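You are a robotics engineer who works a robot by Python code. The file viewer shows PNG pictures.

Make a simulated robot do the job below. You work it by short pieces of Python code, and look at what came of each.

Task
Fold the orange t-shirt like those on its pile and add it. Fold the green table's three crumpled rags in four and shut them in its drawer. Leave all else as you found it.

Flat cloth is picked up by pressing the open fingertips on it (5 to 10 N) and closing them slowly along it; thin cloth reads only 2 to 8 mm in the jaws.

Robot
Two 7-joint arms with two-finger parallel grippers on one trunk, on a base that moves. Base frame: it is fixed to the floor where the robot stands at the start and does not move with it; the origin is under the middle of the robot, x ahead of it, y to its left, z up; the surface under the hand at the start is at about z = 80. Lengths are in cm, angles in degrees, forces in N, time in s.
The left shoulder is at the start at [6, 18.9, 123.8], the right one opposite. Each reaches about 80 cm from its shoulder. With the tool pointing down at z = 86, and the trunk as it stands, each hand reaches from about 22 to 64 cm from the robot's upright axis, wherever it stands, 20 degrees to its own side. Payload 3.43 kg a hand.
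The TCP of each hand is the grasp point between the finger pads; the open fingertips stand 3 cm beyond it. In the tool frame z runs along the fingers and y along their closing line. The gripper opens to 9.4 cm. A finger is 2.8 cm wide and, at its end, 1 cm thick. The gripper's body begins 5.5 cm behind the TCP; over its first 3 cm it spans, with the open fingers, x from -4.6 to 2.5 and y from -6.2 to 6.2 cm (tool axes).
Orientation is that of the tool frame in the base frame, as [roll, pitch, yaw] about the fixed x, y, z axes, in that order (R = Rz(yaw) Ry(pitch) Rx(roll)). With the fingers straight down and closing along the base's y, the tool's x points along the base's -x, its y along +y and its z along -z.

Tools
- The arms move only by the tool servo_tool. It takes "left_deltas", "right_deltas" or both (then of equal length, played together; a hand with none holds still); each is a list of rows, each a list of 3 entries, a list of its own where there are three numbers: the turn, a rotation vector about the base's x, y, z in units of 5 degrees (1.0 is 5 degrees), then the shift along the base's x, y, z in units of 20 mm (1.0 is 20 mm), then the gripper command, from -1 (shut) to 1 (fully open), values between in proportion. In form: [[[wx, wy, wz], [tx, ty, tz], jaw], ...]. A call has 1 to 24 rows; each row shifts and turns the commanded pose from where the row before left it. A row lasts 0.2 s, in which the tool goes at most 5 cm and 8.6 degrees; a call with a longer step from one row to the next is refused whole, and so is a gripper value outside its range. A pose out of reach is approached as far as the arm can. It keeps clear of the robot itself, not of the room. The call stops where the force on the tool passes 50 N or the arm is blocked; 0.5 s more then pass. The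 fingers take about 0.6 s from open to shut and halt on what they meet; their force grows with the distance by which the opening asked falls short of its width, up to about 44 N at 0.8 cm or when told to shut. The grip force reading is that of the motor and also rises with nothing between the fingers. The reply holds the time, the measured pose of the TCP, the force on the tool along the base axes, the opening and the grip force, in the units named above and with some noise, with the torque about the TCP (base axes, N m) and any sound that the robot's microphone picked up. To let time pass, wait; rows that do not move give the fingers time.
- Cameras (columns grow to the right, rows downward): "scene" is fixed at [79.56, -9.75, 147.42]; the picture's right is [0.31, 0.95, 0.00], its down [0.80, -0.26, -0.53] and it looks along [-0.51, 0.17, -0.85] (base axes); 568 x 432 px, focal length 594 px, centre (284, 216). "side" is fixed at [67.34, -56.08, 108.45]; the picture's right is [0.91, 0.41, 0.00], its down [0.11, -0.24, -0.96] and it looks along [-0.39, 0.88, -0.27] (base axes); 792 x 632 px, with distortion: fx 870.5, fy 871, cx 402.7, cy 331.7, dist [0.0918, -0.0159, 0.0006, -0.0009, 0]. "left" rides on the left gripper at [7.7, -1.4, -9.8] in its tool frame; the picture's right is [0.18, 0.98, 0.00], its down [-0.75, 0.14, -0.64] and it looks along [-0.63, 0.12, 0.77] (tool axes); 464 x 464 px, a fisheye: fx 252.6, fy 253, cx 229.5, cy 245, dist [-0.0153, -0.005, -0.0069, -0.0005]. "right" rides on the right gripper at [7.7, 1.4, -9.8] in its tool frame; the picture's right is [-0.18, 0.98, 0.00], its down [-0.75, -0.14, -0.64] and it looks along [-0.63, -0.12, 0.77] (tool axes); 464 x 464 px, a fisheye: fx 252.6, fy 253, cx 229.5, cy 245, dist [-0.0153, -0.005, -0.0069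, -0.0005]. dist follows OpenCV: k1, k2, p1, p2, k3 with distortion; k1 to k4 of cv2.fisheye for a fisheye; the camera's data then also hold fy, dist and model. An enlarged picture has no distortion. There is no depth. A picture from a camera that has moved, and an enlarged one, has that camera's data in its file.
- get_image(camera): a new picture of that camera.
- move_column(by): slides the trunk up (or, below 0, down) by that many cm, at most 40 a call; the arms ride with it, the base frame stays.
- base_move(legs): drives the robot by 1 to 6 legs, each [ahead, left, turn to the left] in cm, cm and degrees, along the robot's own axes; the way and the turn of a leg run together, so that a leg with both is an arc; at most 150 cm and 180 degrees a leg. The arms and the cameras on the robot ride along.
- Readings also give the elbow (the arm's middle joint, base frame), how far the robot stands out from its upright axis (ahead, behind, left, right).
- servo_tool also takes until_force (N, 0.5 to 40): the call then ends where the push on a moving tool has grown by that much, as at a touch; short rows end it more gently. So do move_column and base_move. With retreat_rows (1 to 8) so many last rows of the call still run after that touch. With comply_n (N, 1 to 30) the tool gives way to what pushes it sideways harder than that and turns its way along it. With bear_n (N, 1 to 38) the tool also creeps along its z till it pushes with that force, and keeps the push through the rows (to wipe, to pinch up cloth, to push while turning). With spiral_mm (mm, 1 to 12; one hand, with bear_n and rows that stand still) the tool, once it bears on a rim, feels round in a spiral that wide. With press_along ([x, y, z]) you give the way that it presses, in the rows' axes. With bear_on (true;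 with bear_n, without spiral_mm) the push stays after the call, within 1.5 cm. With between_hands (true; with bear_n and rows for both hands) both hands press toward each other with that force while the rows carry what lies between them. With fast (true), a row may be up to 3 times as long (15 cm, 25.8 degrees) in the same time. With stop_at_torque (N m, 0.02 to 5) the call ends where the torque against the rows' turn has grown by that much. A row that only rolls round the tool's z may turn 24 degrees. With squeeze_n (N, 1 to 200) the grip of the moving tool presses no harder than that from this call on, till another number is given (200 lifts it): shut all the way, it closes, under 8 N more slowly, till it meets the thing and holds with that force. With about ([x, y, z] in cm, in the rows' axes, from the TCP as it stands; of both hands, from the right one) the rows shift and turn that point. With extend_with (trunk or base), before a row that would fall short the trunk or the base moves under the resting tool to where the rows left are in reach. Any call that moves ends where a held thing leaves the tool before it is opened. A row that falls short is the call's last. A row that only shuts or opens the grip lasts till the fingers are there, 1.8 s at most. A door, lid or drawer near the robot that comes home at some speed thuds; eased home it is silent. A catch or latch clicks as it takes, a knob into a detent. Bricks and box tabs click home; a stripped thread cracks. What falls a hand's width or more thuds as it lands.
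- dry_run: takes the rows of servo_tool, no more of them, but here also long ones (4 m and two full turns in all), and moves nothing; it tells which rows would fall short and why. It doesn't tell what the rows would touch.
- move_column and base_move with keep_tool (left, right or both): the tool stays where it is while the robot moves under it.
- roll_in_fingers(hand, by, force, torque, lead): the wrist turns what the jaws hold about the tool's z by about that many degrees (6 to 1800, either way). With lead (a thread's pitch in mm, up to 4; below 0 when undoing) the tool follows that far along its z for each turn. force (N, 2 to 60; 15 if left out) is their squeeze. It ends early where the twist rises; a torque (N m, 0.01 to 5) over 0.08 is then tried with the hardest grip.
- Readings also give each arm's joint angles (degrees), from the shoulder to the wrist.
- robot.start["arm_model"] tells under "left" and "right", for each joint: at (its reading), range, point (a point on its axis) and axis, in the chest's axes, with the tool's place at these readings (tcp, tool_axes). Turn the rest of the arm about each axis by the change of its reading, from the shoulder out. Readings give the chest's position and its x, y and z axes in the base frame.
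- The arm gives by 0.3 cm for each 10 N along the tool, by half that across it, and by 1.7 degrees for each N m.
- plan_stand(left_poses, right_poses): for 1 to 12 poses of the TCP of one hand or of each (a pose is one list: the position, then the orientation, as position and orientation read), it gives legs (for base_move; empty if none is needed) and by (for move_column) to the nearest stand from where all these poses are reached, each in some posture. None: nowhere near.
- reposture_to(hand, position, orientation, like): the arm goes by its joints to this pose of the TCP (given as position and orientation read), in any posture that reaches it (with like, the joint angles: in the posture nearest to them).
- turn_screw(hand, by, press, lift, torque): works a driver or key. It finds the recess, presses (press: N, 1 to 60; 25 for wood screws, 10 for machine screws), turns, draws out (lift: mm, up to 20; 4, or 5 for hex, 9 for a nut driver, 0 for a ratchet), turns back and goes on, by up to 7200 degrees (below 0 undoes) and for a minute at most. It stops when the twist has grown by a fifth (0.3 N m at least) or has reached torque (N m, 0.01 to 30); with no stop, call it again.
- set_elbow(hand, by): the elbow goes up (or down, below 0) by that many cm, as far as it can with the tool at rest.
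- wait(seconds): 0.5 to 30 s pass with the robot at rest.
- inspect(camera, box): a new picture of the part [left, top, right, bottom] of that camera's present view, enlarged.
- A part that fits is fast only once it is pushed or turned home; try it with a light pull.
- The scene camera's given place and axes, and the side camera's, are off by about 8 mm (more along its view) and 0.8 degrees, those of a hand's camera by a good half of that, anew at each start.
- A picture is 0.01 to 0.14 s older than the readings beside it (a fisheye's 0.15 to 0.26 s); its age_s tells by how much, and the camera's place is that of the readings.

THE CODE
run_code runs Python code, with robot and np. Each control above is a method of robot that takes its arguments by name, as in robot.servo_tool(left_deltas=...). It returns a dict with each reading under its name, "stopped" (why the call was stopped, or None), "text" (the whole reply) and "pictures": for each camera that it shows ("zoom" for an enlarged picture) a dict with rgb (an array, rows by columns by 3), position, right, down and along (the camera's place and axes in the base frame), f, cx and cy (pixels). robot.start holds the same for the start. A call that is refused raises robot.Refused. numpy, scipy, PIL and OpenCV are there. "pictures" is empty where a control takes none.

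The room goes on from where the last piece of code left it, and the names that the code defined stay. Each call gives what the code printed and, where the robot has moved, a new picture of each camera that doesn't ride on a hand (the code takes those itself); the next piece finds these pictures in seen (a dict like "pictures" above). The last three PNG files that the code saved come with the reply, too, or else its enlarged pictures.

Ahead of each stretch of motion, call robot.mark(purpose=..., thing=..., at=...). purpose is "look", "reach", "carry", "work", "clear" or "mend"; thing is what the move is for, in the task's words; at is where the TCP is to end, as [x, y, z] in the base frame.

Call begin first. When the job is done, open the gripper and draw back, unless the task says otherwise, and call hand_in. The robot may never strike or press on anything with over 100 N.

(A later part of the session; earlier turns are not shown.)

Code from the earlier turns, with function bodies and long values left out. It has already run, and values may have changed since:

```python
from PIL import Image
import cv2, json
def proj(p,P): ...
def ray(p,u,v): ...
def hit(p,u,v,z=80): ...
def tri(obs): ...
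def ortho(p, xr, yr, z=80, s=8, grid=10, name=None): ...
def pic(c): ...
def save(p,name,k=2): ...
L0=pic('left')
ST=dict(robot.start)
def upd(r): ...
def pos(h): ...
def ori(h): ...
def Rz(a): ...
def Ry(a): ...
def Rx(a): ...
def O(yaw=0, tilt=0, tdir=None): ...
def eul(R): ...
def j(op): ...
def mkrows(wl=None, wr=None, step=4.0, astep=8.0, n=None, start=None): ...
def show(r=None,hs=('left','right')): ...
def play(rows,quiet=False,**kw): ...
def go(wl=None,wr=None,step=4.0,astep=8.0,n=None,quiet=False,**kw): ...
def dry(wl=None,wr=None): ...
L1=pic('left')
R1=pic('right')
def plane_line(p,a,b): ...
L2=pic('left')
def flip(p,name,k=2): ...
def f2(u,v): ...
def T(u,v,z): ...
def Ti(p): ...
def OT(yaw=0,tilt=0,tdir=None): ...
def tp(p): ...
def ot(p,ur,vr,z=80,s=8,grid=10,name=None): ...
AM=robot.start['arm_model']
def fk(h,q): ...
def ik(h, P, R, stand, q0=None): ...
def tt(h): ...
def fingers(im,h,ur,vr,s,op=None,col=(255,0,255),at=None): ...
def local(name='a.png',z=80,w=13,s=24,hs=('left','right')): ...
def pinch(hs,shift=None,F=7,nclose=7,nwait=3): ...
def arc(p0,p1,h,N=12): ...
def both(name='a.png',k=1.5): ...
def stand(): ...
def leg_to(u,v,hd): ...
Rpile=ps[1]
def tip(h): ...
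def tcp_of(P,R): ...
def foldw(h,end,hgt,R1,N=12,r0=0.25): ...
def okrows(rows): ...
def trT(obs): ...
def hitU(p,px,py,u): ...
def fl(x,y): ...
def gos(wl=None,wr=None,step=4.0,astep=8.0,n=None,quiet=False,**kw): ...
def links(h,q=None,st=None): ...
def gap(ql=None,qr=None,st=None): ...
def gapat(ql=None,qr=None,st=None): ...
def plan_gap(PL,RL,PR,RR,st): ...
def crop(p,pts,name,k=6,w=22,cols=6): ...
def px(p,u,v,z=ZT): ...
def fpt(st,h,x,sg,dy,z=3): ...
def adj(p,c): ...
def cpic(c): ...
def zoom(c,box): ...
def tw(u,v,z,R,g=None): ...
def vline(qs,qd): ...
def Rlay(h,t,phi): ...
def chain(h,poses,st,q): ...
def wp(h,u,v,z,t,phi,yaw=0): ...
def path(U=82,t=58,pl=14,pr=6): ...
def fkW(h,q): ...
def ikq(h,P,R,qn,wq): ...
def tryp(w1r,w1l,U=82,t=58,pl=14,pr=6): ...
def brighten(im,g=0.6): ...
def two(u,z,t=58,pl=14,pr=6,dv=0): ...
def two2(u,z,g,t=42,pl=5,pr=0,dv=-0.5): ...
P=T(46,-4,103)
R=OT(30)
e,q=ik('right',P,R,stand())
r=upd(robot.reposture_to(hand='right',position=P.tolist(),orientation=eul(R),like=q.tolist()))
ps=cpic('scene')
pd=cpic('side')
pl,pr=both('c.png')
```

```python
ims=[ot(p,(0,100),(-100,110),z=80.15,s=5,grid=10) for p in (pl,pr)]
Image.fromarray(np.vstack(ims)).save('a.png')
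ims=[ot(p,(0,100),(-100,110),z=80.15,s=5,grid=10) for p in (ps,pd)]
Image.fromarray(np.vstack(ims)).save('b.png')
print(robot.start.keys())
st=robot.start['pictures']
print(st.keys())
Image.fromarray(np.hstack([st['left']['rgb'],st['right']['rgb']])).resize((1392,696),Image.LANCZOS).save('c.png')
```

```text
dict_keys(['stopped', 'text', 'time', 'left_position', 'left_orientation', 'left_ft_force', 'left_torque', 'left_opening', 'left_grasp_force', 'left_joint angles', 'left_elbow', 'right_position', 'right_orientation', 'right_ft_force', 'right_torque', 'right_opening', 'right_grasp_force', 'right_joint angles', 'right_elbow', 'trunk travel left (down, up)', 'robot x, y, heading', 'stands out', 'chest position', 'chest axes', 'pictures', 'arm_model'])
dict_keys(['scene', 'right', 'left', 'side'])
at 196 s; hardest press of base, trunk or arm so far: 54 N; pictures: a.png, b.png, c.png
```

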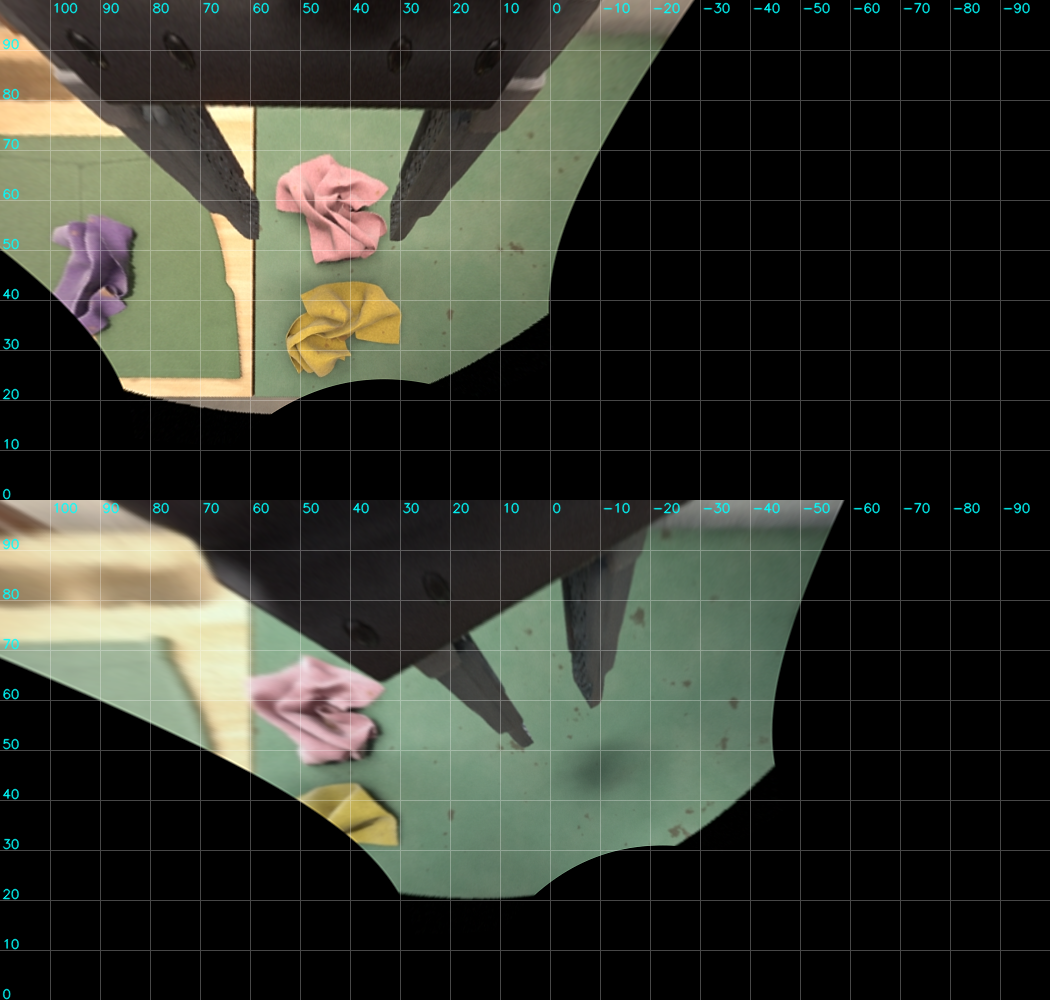

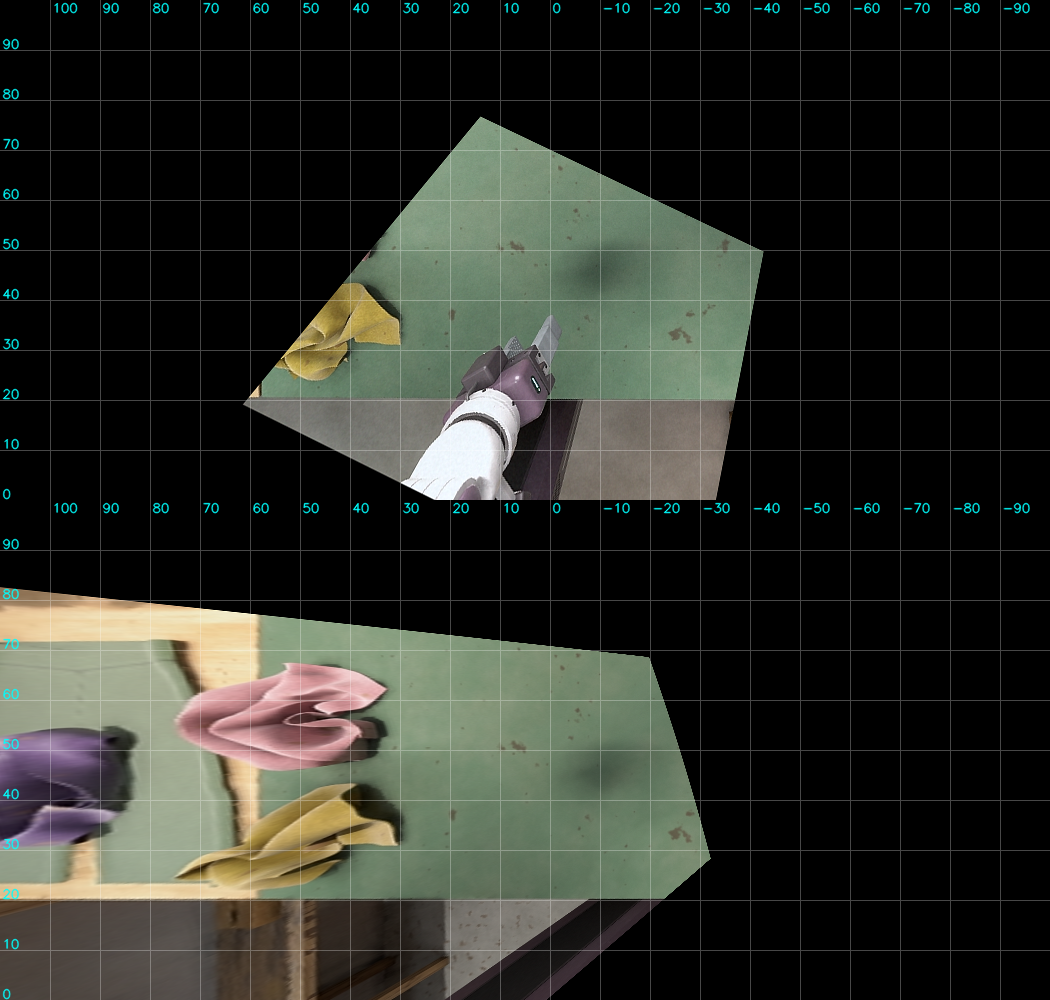

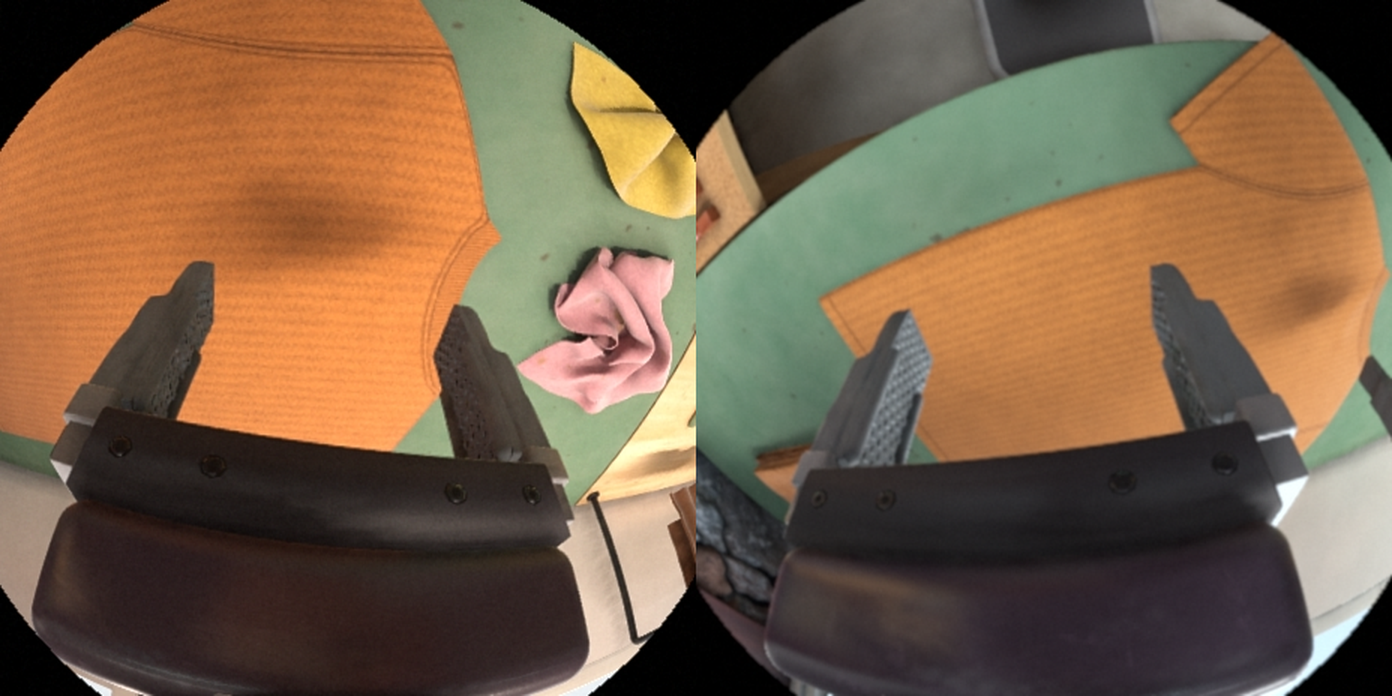

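```python
PICS={}
def _scan(name,x,d=0):
    if isinstance(x,dict):
        if 'rgb' in x and 'position' in x: PICS[name]=x; return
        if d<3:
            for k,v in list(x.items()): _scan(f'{name}[{k}]',v,d+1)
    elif isinstance(x,(list,tuple)) and d<3 and len(x)<40:
        for i,v in enumerate(x): _scan(f'{name}[{i}]',v,d+1)
for k,v in list(globals().items()):
    if k not in('PICS',) and not k.startswith('__'): _scan(k,v)
seenid=set()
for k,p in PICS.items():
    if id(p['rgb']) in seenid: continue
    seenid.add(id(p['rgb']))
    print(k,p['rgb'].shape,p.get('model'),np.round(Ti(p['position'])),np.round(Ti(p['along']),2))
```

```text
seen[scene] (432, 568, 3) None [ 78. -20. 147.] [-0.48  0.23 -0.85]
seen[side] (632, 792, 3) radial [ 59. -64. 108.] [-0.28  0.92 -0.26]
c (464, 464, 3) None [ 41.   3. 106.] [ 0.66  0.02 -0.75]
L0 (464, 464, 3) fisheye [ 41.  14. 107.] [ 0.65  0.04 -0.76]
R0 (464, 464, 3) fisheye [ 23. -14. 114.] [ 0.62 -0.2  -0.76]
S0 (432, 568, 3) None [ 78. -20. 147.] [-0.48  0.23 -0.85]
D0 (632, 792, 3) radial [ 59. -64. 108.] [-0.28  0.92 -0.26]
a (464, 464, 3) None [ 57. -37. 112.] [ 0.27 -0.73 -0.63]
b (464, 464, 3) None [ 56. -83. 113.] [ 0.32  0.57 -0.76]
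ST[pictures][scene] (432, 568, 3) None [ 78. -20. 147.] [-0.48  0.23 -0.85]
ST[pictures][right] (464, 464, 3) fisheye [ 23. -14. 114.] [ 0.62 -0.2  -0.76]
ST[pictures][left] (464, 464, 3) fisheye [ 41.  14. 107.] [ 0.65  0.04 -0.76]
ST[pictures][side] (632, 792, 3) radial [ 59. -64. 108.] [-0.28  0.92 -0.26]
L1 (464, 464, 3) fisheye [ 37.  23. 128.] [ 0.89  0.08 -0.44]
R1 (464, 464, 3) fisheye [ 31. -32. 128.] [ 0.69 -0.57 -0.45]
P1 (464, 464, 3) None [ 31. -32. 128.] [ 0.69 -0.57 -0.45]
S1 (432, 568, 3) None [ 78. -20. 147.] [-0.48  0.23 -0.85]
D1 (632, 792, 3) radial [ 59. -64. 108.] [-0.28  0.92 -0.26]
L2 (464, 464, 3) fisheye [-11.  60. 103.] [ 0.67 -0.51 -0.54]
Z2 (464, 464, 3) None [-11.  60. 103.] [ 0.67 -0.51 -0.54]
Z3 (464, 464, 3) None [-11.  60. 103.] [ 0.67 -0.51 -0.54]
Z4 (464, 464, 3) None [-11.  60. 103.] [ 0.67 -0.51 -0.54]
pl (464, 464, 3) fisheye [ 34.  43. 116.] [ 0.63  0.12 -0.77]
pr (464, 464, 3) fisheye [ 39.  -6. 113.] [ 0.6   0.21 -0.77]
ps (432, 568, 3) None [ 77. -19. 148.] [-0.49  0.22 -0.85]
Rpile (464, 464, 3) fisheye [ 77. -60. 111.] [ 0.06  0.64 -0.77]
Za (464, 464, 3) None [ 72. -47. 116.] [ 0.56 -0.8  -0.21]
Zb (464, 464, 3) None [ 70. -86. 118.] [ 0.76  0.55 -0.34]
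Zc (632, 792, 3) None [ 59. -64. 108.] [-0.28  0.92 -0.26]
D (632, 792, 3) radial [ 61. -66. 108.] [-0.28  0.92 -0.27]
S (432, 568, 3) None [ 77. -19. 148.] [-0.49  0.22 -0.85]
Pz (464, 464, 3) None [ 62. -48. 108.] [ 0.12  0.63 -0.77]
Zh_s (432, 568, 3) None [ 78. -20. 147.] [-0.48  0.23 -0.85]
Zh_d (632, 792, 3) None [ 59. -64. 108.] [-0.28  0.92 -0.26]
S5 (432, 568, 3) None [ 78. -20. 147.] [-0.48  0.23 -0.85]
D5 (632, 792, 3) radial [ 59. -64. 108.] [-0.28  0.92 -0.26]
L5 (464, 464, 3) fisheye [ 61.  14. 106.] [ 0.69  0.02 -0.73]
R5 (464, 464, 3) fisheye [ 41.   3. 106.] [ 0.66  0.02 -0.75]
pd (632, 792, 3) radial [ 61. -66. 108.] [-0.28  0.92 -0.27]
at 196 s; hardest press of base, trunk or arm so far: 54 N; pictures: none, as the robot has not moved
```

```python
Image.fromarray(np.hstack([L1['rgb'],R1['rgb']])).resize((1624,812),Image.LANCZOS).save('a.png')
Image.fromarray(np.hstack([L2['rgb'],Rpile['rgb']])).resize((1624,812),Image.LANCZOS).save('b.png')
ims=[ot(p,(0,100),(-130,110),z=80.15,s=5,grid=10) for p in (L1,R1)]
Image.fromarray(np.vstack(ims)).save('c.png')
```

```text
at 196 s; hardest press of base, trunk or arm so far: 54 N; pictures: a.png, b.png, c.png
```

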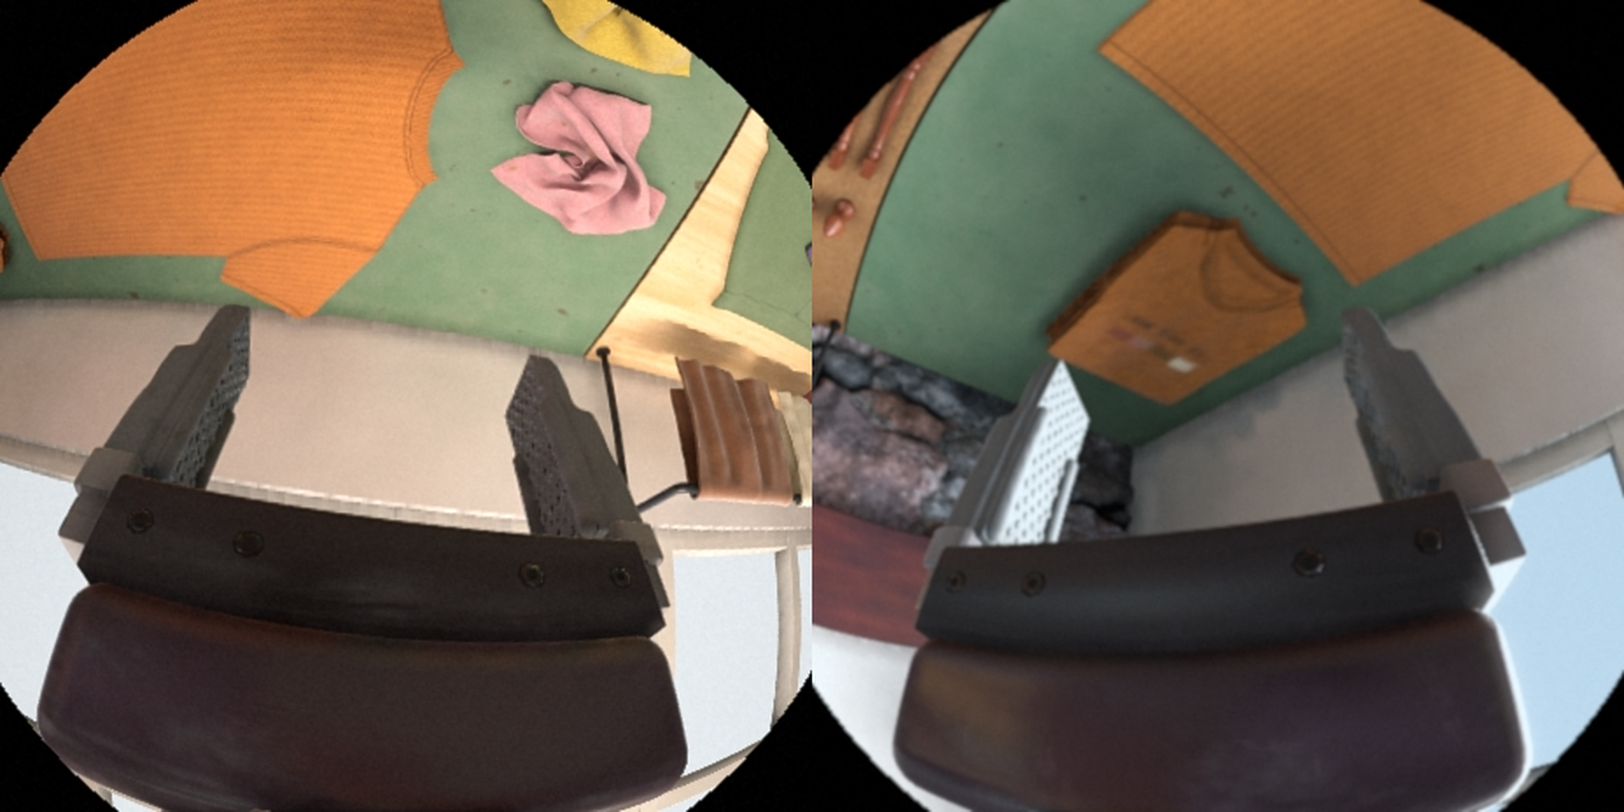

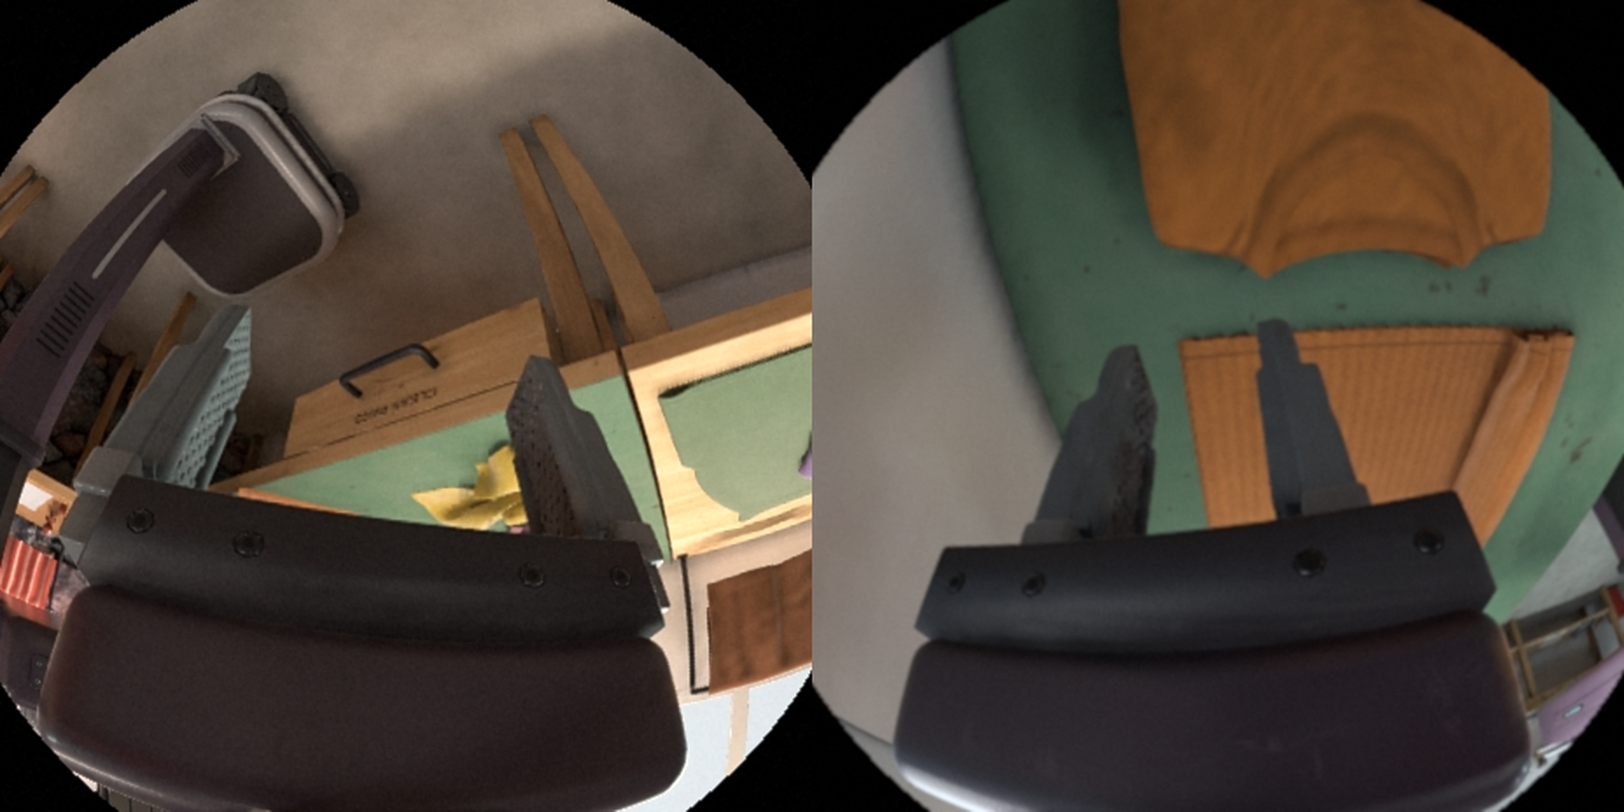

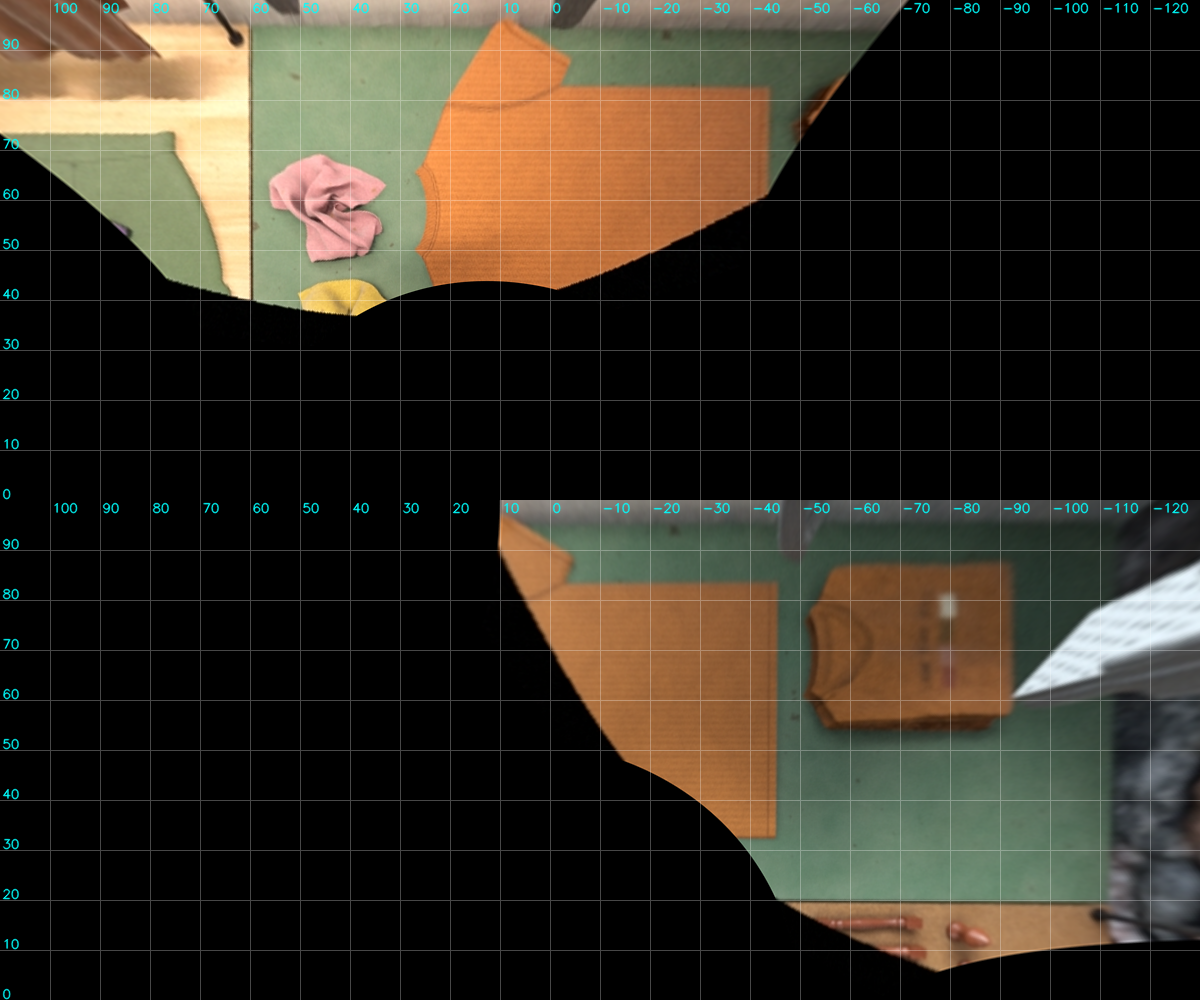

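```python
Yl=zoom('left',[120,0,330,150]); save(Yl,'a.png',2.2)
Yd=zoom('side',[370,240,530,350]); save(Yd,'b.png',1.4)
Ys=zoom('scene',[440,20,568,160]); save(Ys,'c.png',1.8)
print(Yl['rgb'].shape,Yd['rgb'].shape,Ys['rgb'].shape)
print(AM['left'])
```

```text
(464, 464, 3) (632, 792, 3) (432, 568, 3)
{'at': [2.32, 37.83, 23.36, 92.89, 0.02, 25.5, -2.17], 'range': [[-129.0, 129.0], [-18.0, 155.0], [-26.0, 95.0], [2.0, 147.0], [-164.0, 164.0], [-115.0, 55.0], [-172.0, 172.0]], 'point': [[5.81, 18.86, -9.95], [5.8, 18.85, 0.05], [15.5, 19.24, 12.61], [31.06, 19.87, 17.25], [37.97, 20.15, 10.99], [46.03, 20.48, -5.53], [46.1, 20.49, -12.53]], 'axis': [[-0.0016, -0.0002, 1.0], [-0.0404, 0.9992, 0.0002], [-0.0404, 0.9992, 0.0002], [-0.0404, 0.9992, 0.0002], [-0.4383, -0.0179, 0.8986], [-0.0408, 0.9992, 0.0], [-0.009, -0.0004, 1.0]], 'slides': [False, False, False, False, False, False, False], 'tcp': [46.22, 20.49, -26.03], 'tool_axes': [[-1.0, -0.003, -0.009], [-0.003, 1.0, 0.0003], [0.009, 0.0004, -1.0]]}
at 196 s; hardest press of base, trunk or arm so far: 54 N; pictures: a.png, b.png, c.png
```

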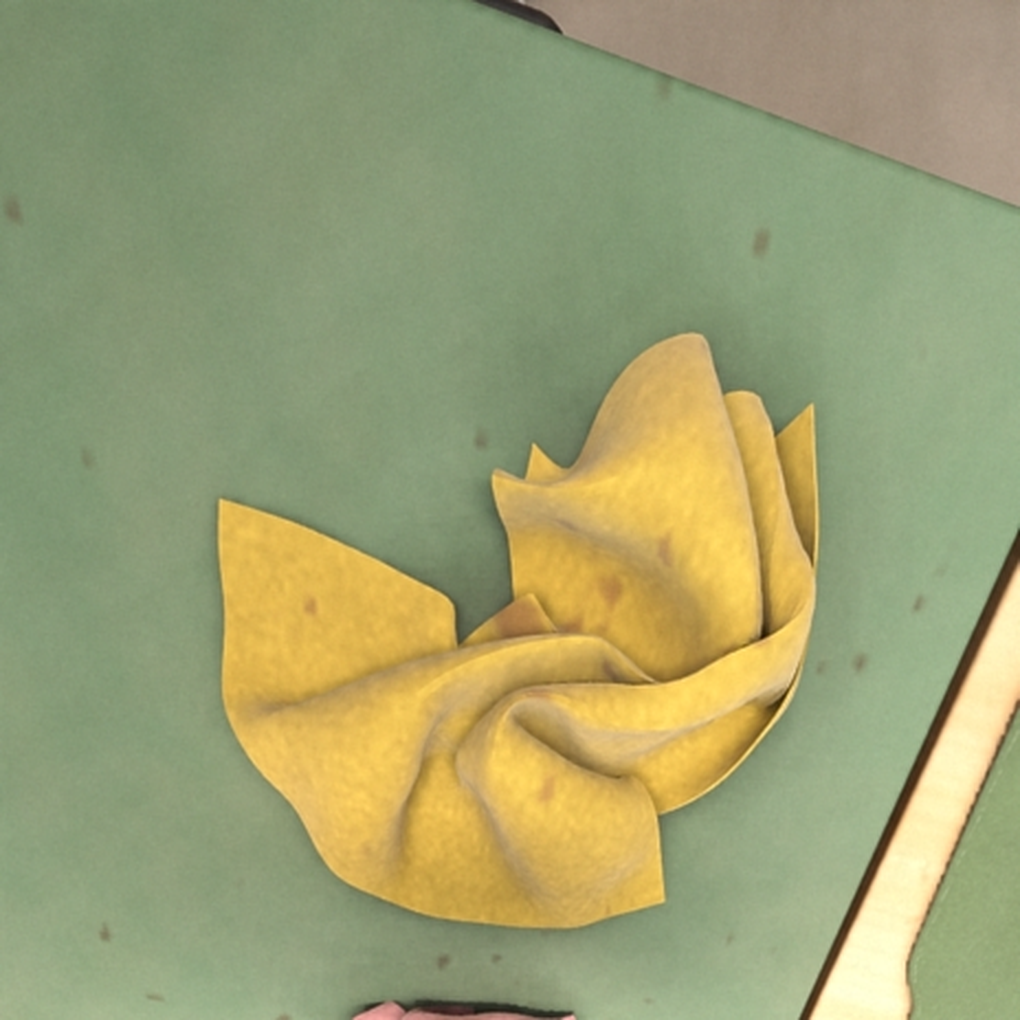

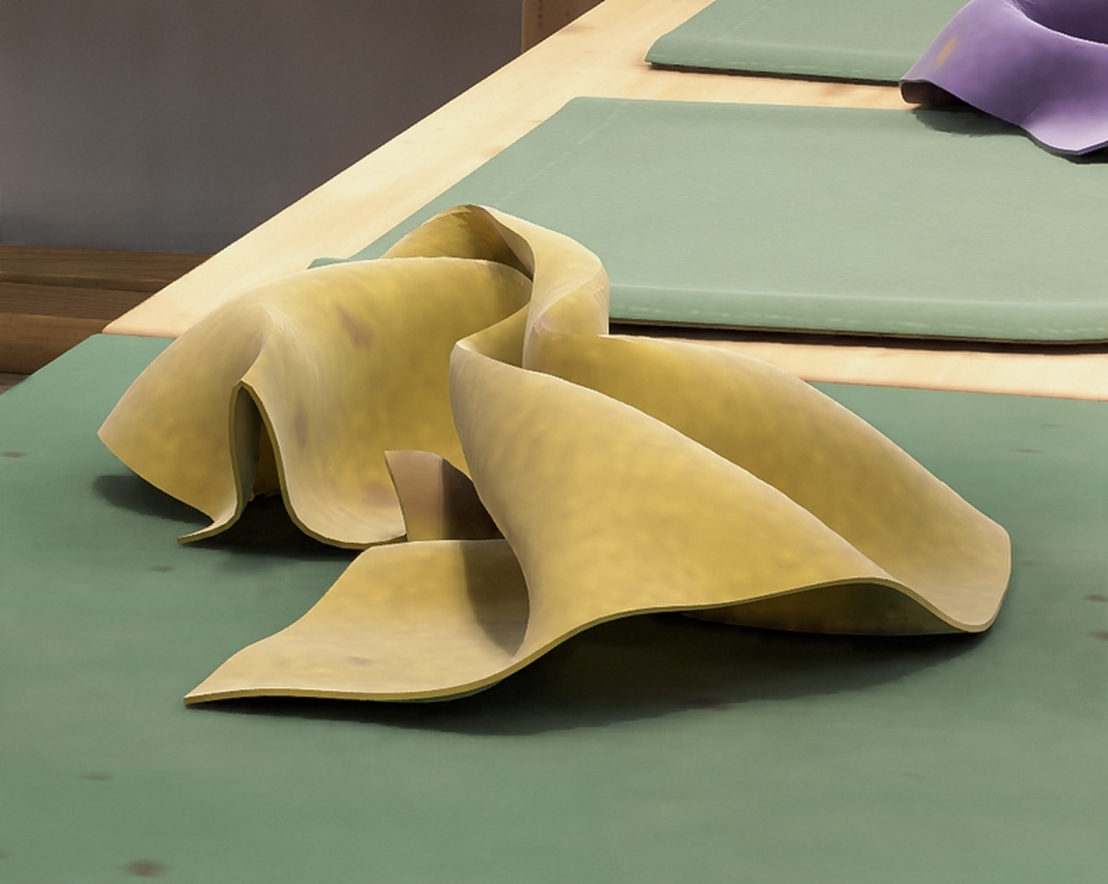

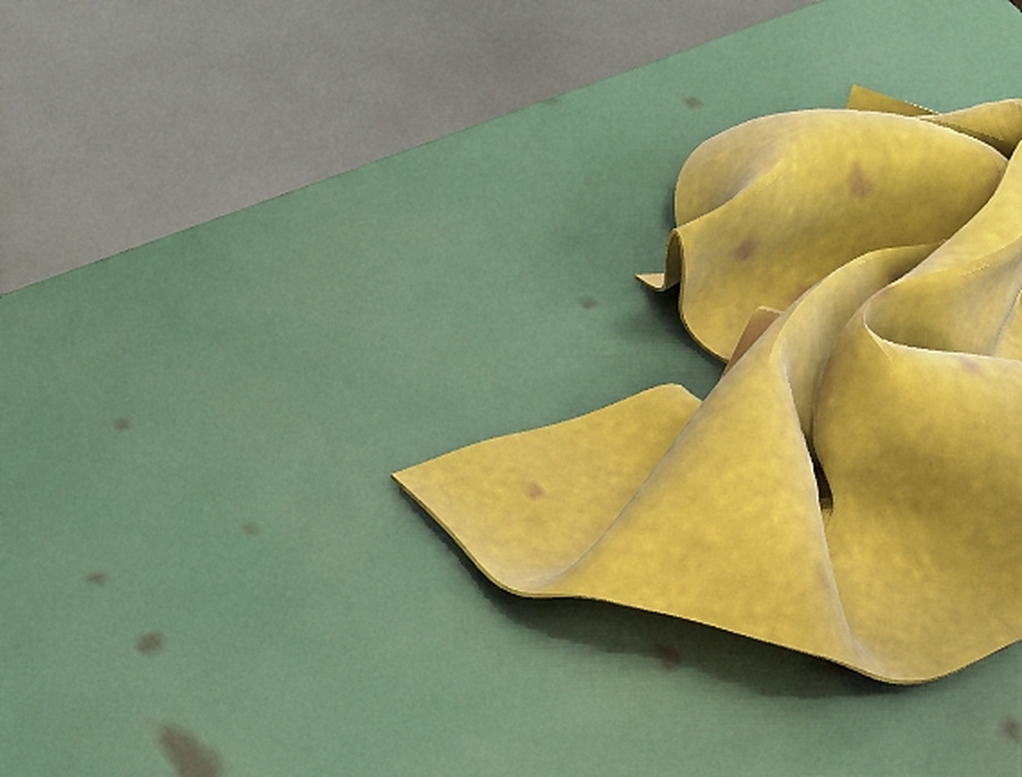

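```python
print('A',trT([(Yl,220/2.2,500/2.2),(Yd,185/1.4,699/1.4),(Ys,392/1.8,475/1.8)]))
print('A fixed',trT([(Yd,185/1.4,699/1.4),(Ys,392/1.8,475/1.8)]))
print('A hand',np.round(Ti(hit(Yl,220/2.2,500/2.2,80.6)),1))
print('D',trT([(Yl,533/2.2,445/2.2),(Yd,179/1.4,540/1.4),(Ys,636/1.8,275/1.8)]))
print('C',trT([(Yl,812/2.2,404/2.2),(Ys,853/1.8,86/1.8)]))
E=[(220,500,80.6),(222,600,80.5),(225,710,80.8),(255,765,82),(290,800,82.7),(340,880,83),(440,918,81),(510,925,80.5),(580,925,80.5),(665,902,80.8)]
P=np.array([Ti(hit(Yl,x/2.2,y/2.2,z)) for x,y,z in E]); print(np.round(P,1)); print(np.linalg.norm(np.diff(P,axis=0),axis=1).sum())
im=ot(Yl,(22,48),(26,56),z=80.6,s=32,grid=2); Image.fromarray(im).save('a.png')
Pl=zoom('left',[130,140,290,280]); save(Pl,'b.png',2.2)
Pd=zoom('side',[535,255,730,365]); save(Pd,'c.png',1.4)
```

```text
A (array([31.2, 30.2, 80. ]), array([0.23, 0.17, 0.15]))
A fixed (array([31.2, 29.9, 80.2]), array([0.07, 0.07]))
A hand [31.5 30.6 80.6]
D (array([27.8, 41. , 79.9]), array([0.31, 0.22, 0.24]))
C (array([25.5, 50. , 81.4]), array([0.28, 0.28]))
[[31.5 30.6 80.6]
 [34.1 30.3 80.5]
 [37.4 30.2 80.8]
 [38.9 31.6 82. ]
 [39.8 33.2 82.7]
 [42.4 35.3 83. ]
 [43.6 39.5 81. ]
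 [43.4 42.9 80.5]
 [42.8 46.3 80.5]
 [41.  50.  80.8]]
29.573116960335398
at 196 s; hardest press of base, trunk or arm so far: 54 N; pictures: a.png, b.png, c.png
```

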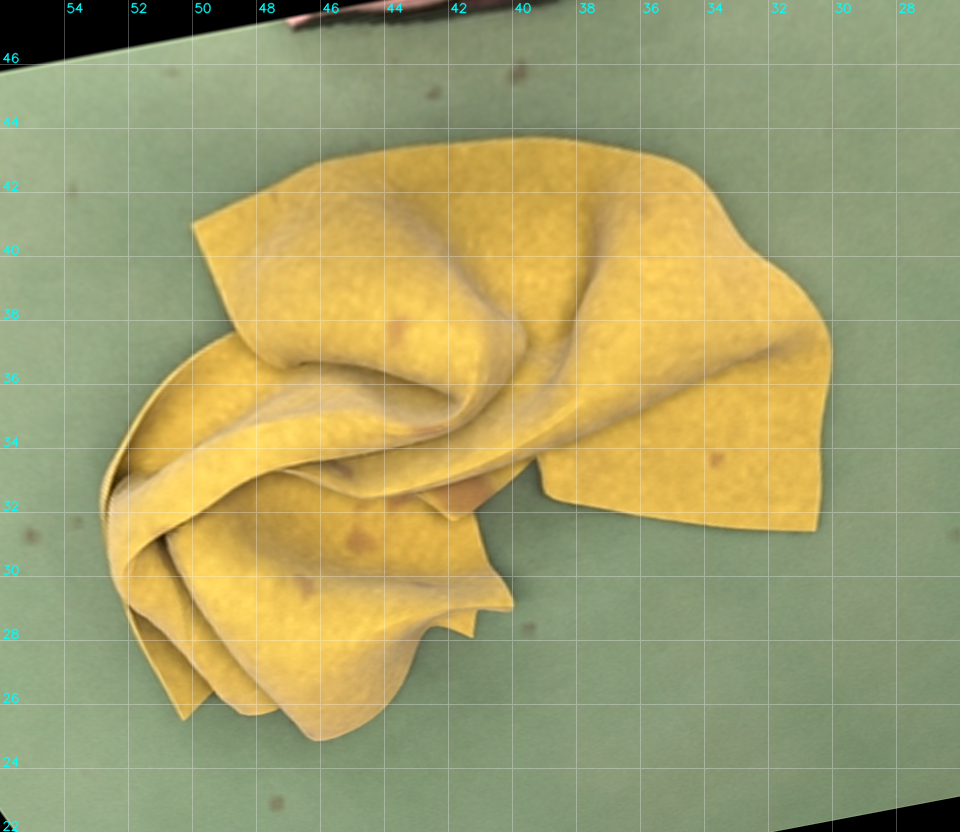

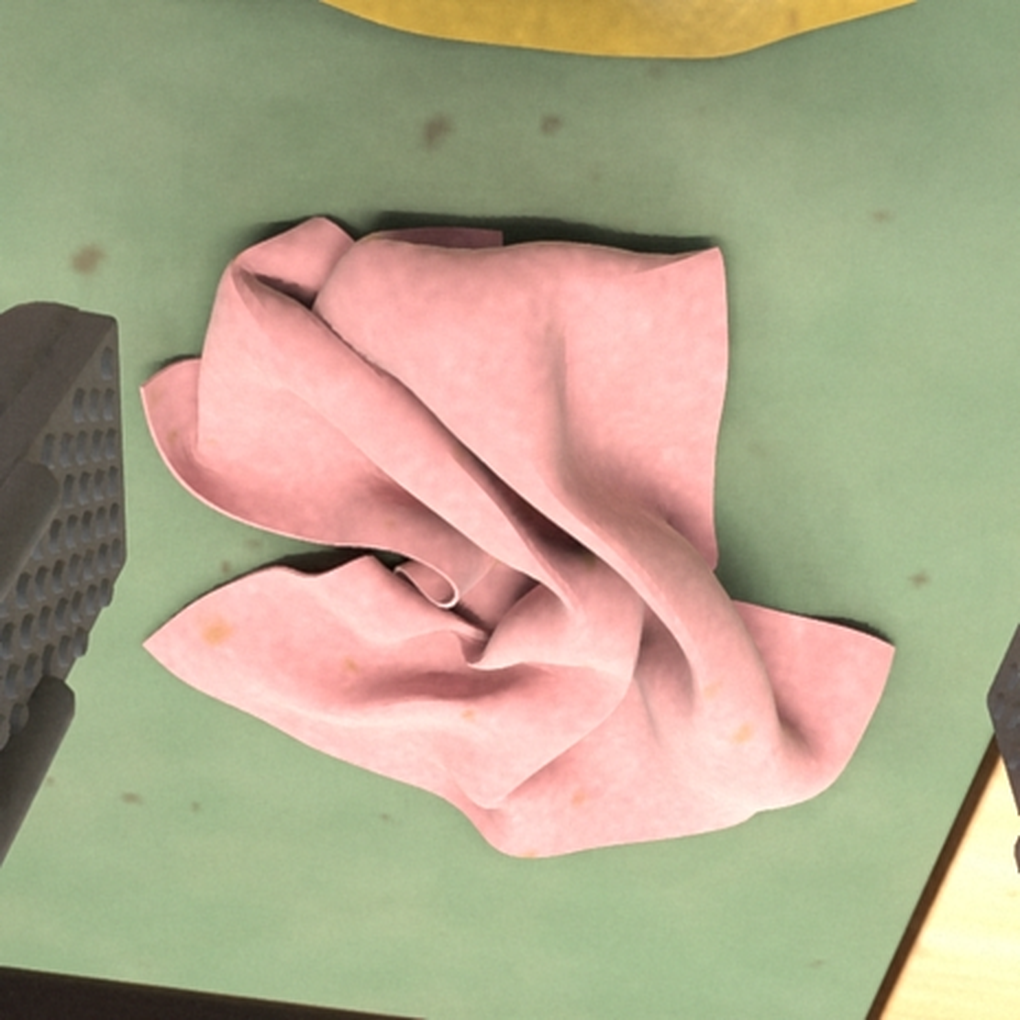

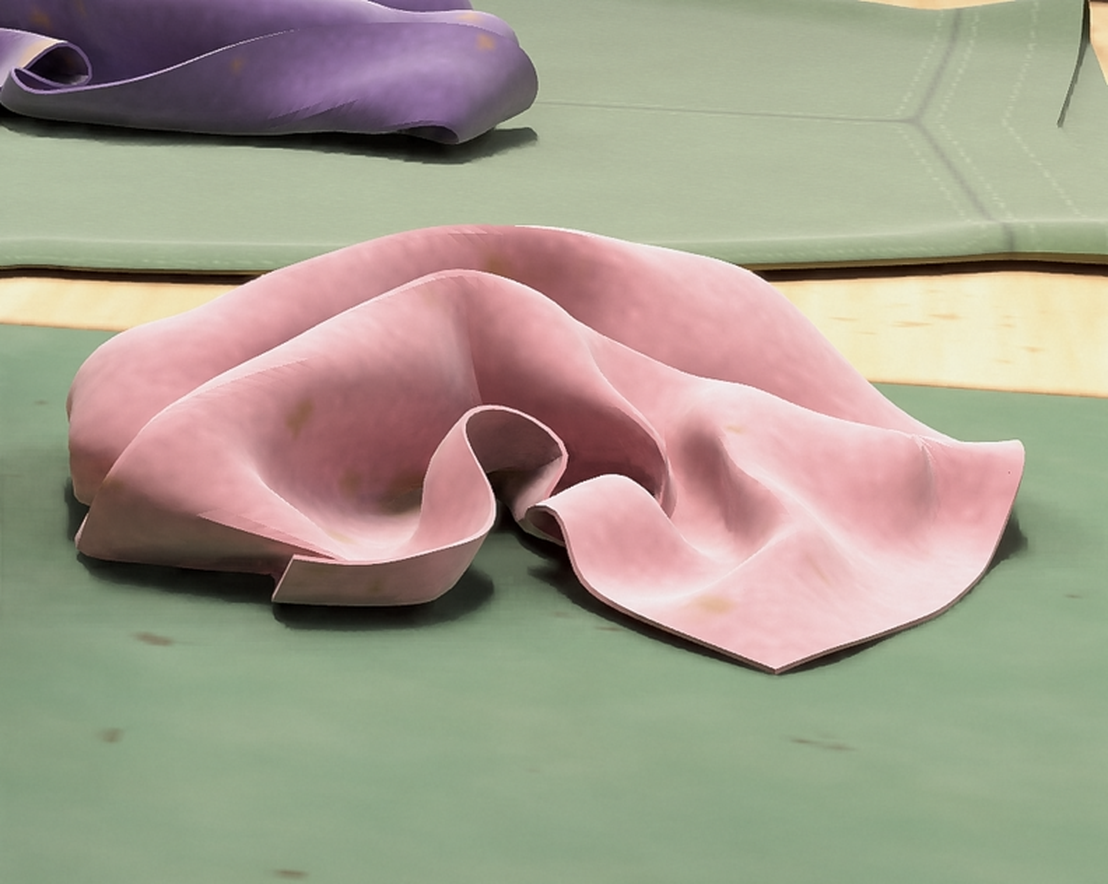

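```python
for nm,p in (('L0',L0),('L1',L1),('pr',pr),('pl',pl)):
    print(nm,[np.round(proj(p,T(41,50,z))[:2],1) for z in (80.5,82.5)])
def crop(p,x,y,w=30,k=8):
    x=int(x);y=int(y); a=np.zeros((2*w,2*w,3),np.uint8); H,W=p['rgb'].shape[:2]
    x0,x1,y0,y1=max(0,x-w),min(W,x+w),max(0,y-w),min(H,y+w); a[y0-y+w:y1-y+w,x0-x+w:x1-x+w]=p['rgb'][y0:y1,x0:x1]
    return np.array(Image.fromarray(a).resize((2*w*k,2*w*k),Image.LANCZOS))
ims=[]
for p in (L0,L1,pr):
    x,y,_=proj(p,T(41,50,80.5)); im=crop(p,x,y).copy(); print(int(x)-30,int(y)-30)
    for z,c in((80.5,(255,0,0)),(82.5,(0,0,255))):
        q=hit(Yl,665/2.2,902/2.2,z); a,b,_=proj(p,q); cv2.circle(im,(int((a-int(x)+30.5)*8),int((b-int(y)+30.5)*8)),4,c,-1)
    ims.append(im)
Image.fromarray(np.hstack(ims)).save('a.png')
st=stand()
def chk(lab,PL,RL,PR,RR,st=None,q=[None,None]):
    st=stand() if st is None else st
    el,ql=ik('left',tcp_of(T(*PL),RL),RL,st,ST['left_joint angles'] if q[0] is None else q[0]); er,qr=ik('right',tcp_of(T(*PR),RR),RR,st,ST['right_joint angles'] if q[1] is None else q[1])
    q[0],q[1]=ql,qr
    print(lab,el,ql,er,qr,gap(ql,qr,st))
Q=[None,None]
chk('pinch',(41,46.2,80.4),OT(0),(33.5,32.3,80.4),OT(-45),q=Q)
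chk('hang',(40,22.5,110),OT(-30),(40,-0.5,110),OT(45),q=Q)
chk('flat',(63,22.5,83),OT(-30),(63,-0.5,83),OT(45),q=Q)
chk('mid',(52,22.5,93),OT(-90,15,-20),(52,-0.5,93),OT(90,15,20),q=Q)
chk('fold',(40,22.5,82),OT(-135,35,-45),(40,-0.5,82),OT(135,35,45),q=Q)
```

```text
L0 [array([468. , 141.7]), array([475.9, 147.1])]
L1 [array([392.9,  41.2]), array([397.4,  44.5])]
pr [array([461.5, 225.3]), array([466.1, 230.7])]
pl [array([272.5, 126. ]), array([274.9, 129.3])]
437 111
362 11
431 195
pinch 2.0 [ 26.  44.  48.  95.   0. -12. -26.] 0.0 [-63.  75.  -3.  93.   0.  15. 107.] 13.3
hang 0.0 [-22. -16.  46. 106.   0.  44.  -8.] 0.0 [ -9.   3.  10. 132.   0.  35. -36.] 23.2
flat 0.0 [-12.  62.  54.  14.   0.  51. -18.] 0.0 [ -5.  73.   7.  67.  -0.  33. -40.] 23.2
mid 0.4 [-16.  16.  57.  87.  -0.   5. -74.] 0.0 [ -4.  49.  -2. 127. -27.  -9. -59.] 23.1
fold 0.0 [  -3.   40.   67.   97.  -27.  -55. -109.] 1.4 [  19.   61.   34.  116.  -43.  -52. -120.] 25.6
at 196 s; hardest press of base, trunk or arm so far: 54 N; pictures: a.png
```

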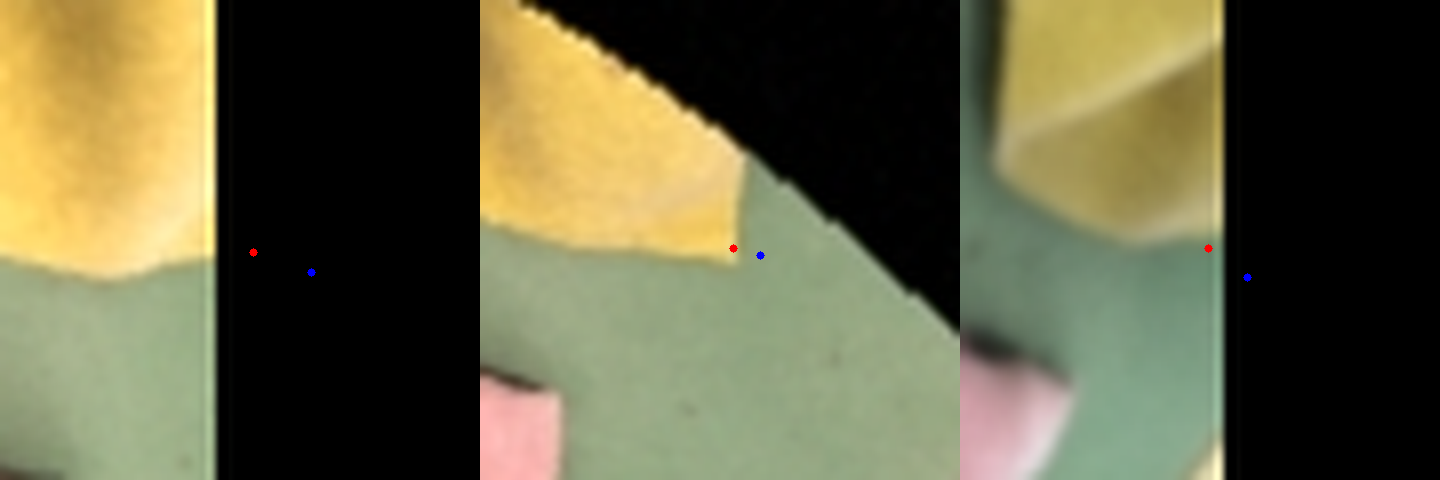

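```python
def chk(lab,PL,RL,PR,RR,st=None,q=None,dr=True):
    s0=stand(); st=s0 if st is None else np.array(st,float); q=[None,None] if q is None else q
    el,ql=ik('left',tcp_of(T(*PL),RL),RL,st,ST['left_joint angles'] if q[0] is None else q[0]); er,qr=ik('right',tcp_of(T(*PR),RR),RR,st,ST['right_joint angles'] if q[1] is None else q[1])
    q[0],q[1]=ql,qr
    print(lab,el,ql,er,qr,gap(ql,qr,st))
def emu(st,seq):
    # dry run of fingertip waypoints as if the base stood at st (same heading)
    s0=stand(); d=np.array([s0[0]-st[0],s0[1]-st[1],0 if len(st)<4 else s0[3]-st[3]])
    wl=[tw(*(np.array(a)+d),Ra) for a,Ra,b,Rb in seq]; wr=[tw(*(np.array(b)+d),Rb) for a,Ra,b,Rb in seq]
    dry(wl,wr)
for st in [(7,25,0,123.2),(8,20,0,123.2)]:
    print(st); Q=[None,None]
    seq=[((41,46.2,90),OT(0),(33.5,32.3,90),OT(-45)),((41,46.2,80.4),OT(0),(33.5,32.3,80.4),OT(-45)),((42,42,95),OT(-10),(36,22,95),OT(0)),((42,22.5,110),OT(-30),(42,-0.5,110),OT(45)),
     ((63,22.5,83),OT(-30),(63,-0.5,83),OT(45)),((52,22.5,93),OT(-90,10,-25),(52,-0.5,93),OT(90,10,-5)),((40,22.5,82),OT(-135,30,-35),(40,-0.5,82),OT(135,30,-5))]
    for s_ in seq: chk('',*s_,st=st,q=Q)
    emu(st,seq)
    s2=[((58,51,80.4),OT(-45),(61,35,80.4),OT(0))]; chk('pink',*s2[0],st=st); emu(st,s2)
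print(ST['trunk travel left (down, up)'])
```

```text
(7, 25, 0, 123.2)
 0.0 [ 5. 14. 61. 95.  0. 10. -5.] 0.0 [-52.  47.  10. 116.   1.   7.  96.] 15.6
 0.0 [ 5. 28. 75. 71.  0.  6. -5.] 0.1 [-52.  62.  15. 104. -73.  -0. 170.] 14.4
 0.0 [-4.  7. 56. 99.  0. 18. -6.] 0.0 [-34.  34.  11. 130.   1.   5.  34.] 20.6
 0.1 [-36.  27.  -8. 120.   0.  41.   6.] 0.2 [ 13.  11.   5. 127.  -0.  36. -57.] 23.1
 0.1 [-23.  93. -14.  53.   0.  48.  -7.] 0.0 [  7.  72.  15.  55.  -0.  38. -52.] 22.6
 0.0 [-29.  48.   9. 100.  -3.  13. -58.] 0.0 [  10.   42.   12.  111.   11.    5. -111.] 23.0
 0.0 [-40.  53.  38. 108.   3. -49. -98.] 0.0 [  20.   64.   29.  124.   -8.  -66. -150.] 23.6
left hand would fall short: row 7 (row 7: joint 3 at its end (1 is at the shoulder); short by 7.5 cm and 21.0 degrees; another posture of the arm reaches the last pose; with extend_with the robot looks for a place from which the rows are in reach)
pink 0.0 [  9.  78.  -3.  81.  -0.  24. -54.] 0.5 [-31. 101. -12.  37.   0.  53.  31.] 16.4
right hand would fall short: row 1 (row 1: joint 6 at its end (1 is at the shoulder); short by 0.3 cm and 0.0 degrees; the last pose is in reach with the trunk moved by -5.0 cm; with extend_with the robot looks for a place from which the rows are in reach)
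(8, 20, 0, 123.2)
 0.0 [ 15.  13.  63.  94.  -0.  11. -15.] 0.0 [-58.  50.   7. 110.   0.  13. 102.] 15.4
 0.0 [ 15.  37.  59.  84.   2.  -0. -17.] 0.1 [-58.  65.  12.  98.   1.   6. 102.] 16.1
 0.0 [  6.  12.  47. 108.   0.  13. -16.] 0.0 [-43.  31.  19. 120.   0.  10.  43.] 20.5
 0.0 [-30. -13.  55.  88.   0.  50.   0.] 0.1 [  3.   6.  10. 128.  -0.  36. -48.] 22.9
 0.0 [-18.  71.  26.  39.   0.  45. -12.] 0.0 [  2.  81.  -9.  76.  -0.  32. -47.] 23.5
 0.2 [-23.   5.  93.  38.   1.  34. -67.] 0.0 [  2.  58. -21. 132. -55.   1. -37.] 23.0
 0.1 [ -30.   17.   93.   75.   -5.  -35. -100.] 1.1 [   1.   83.   -4.  144.    2.  -71. -137.] 23.1
right hand would fall short: row 7 (row 7: joint 3 at its end (1 is at the shoulder); short by 10.4 cm and 30.0 degrees; another posture of the arm reaches the last pose; with extend_with the robot looks for a place from which the rows are in reach)
pink 0.0 [ 15.  65.  26.  61.  -0.  28. -60.] 1.6 [-36. 103. -12.  33.   0.  53.  36.] 16.4
right hand would fall short: row 1 (row 1: joint 6 at its end (1 is at the shoulder); short by 2.6 cm and 2.0 degrees; no clear posture reaches the last pose from here; it does with the base 10.0 cm ahead and 0.0 to the left; it does with the tool turned by [24.0, -18.0, 0.0] degrees about the base axes; with extend_with the robot looks for a place from which the rows are in reach)
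[-80.4, 18.6]
at 196 s; hardest press of base, trunk or arm so far: 54 N; pictures: scene, side
```

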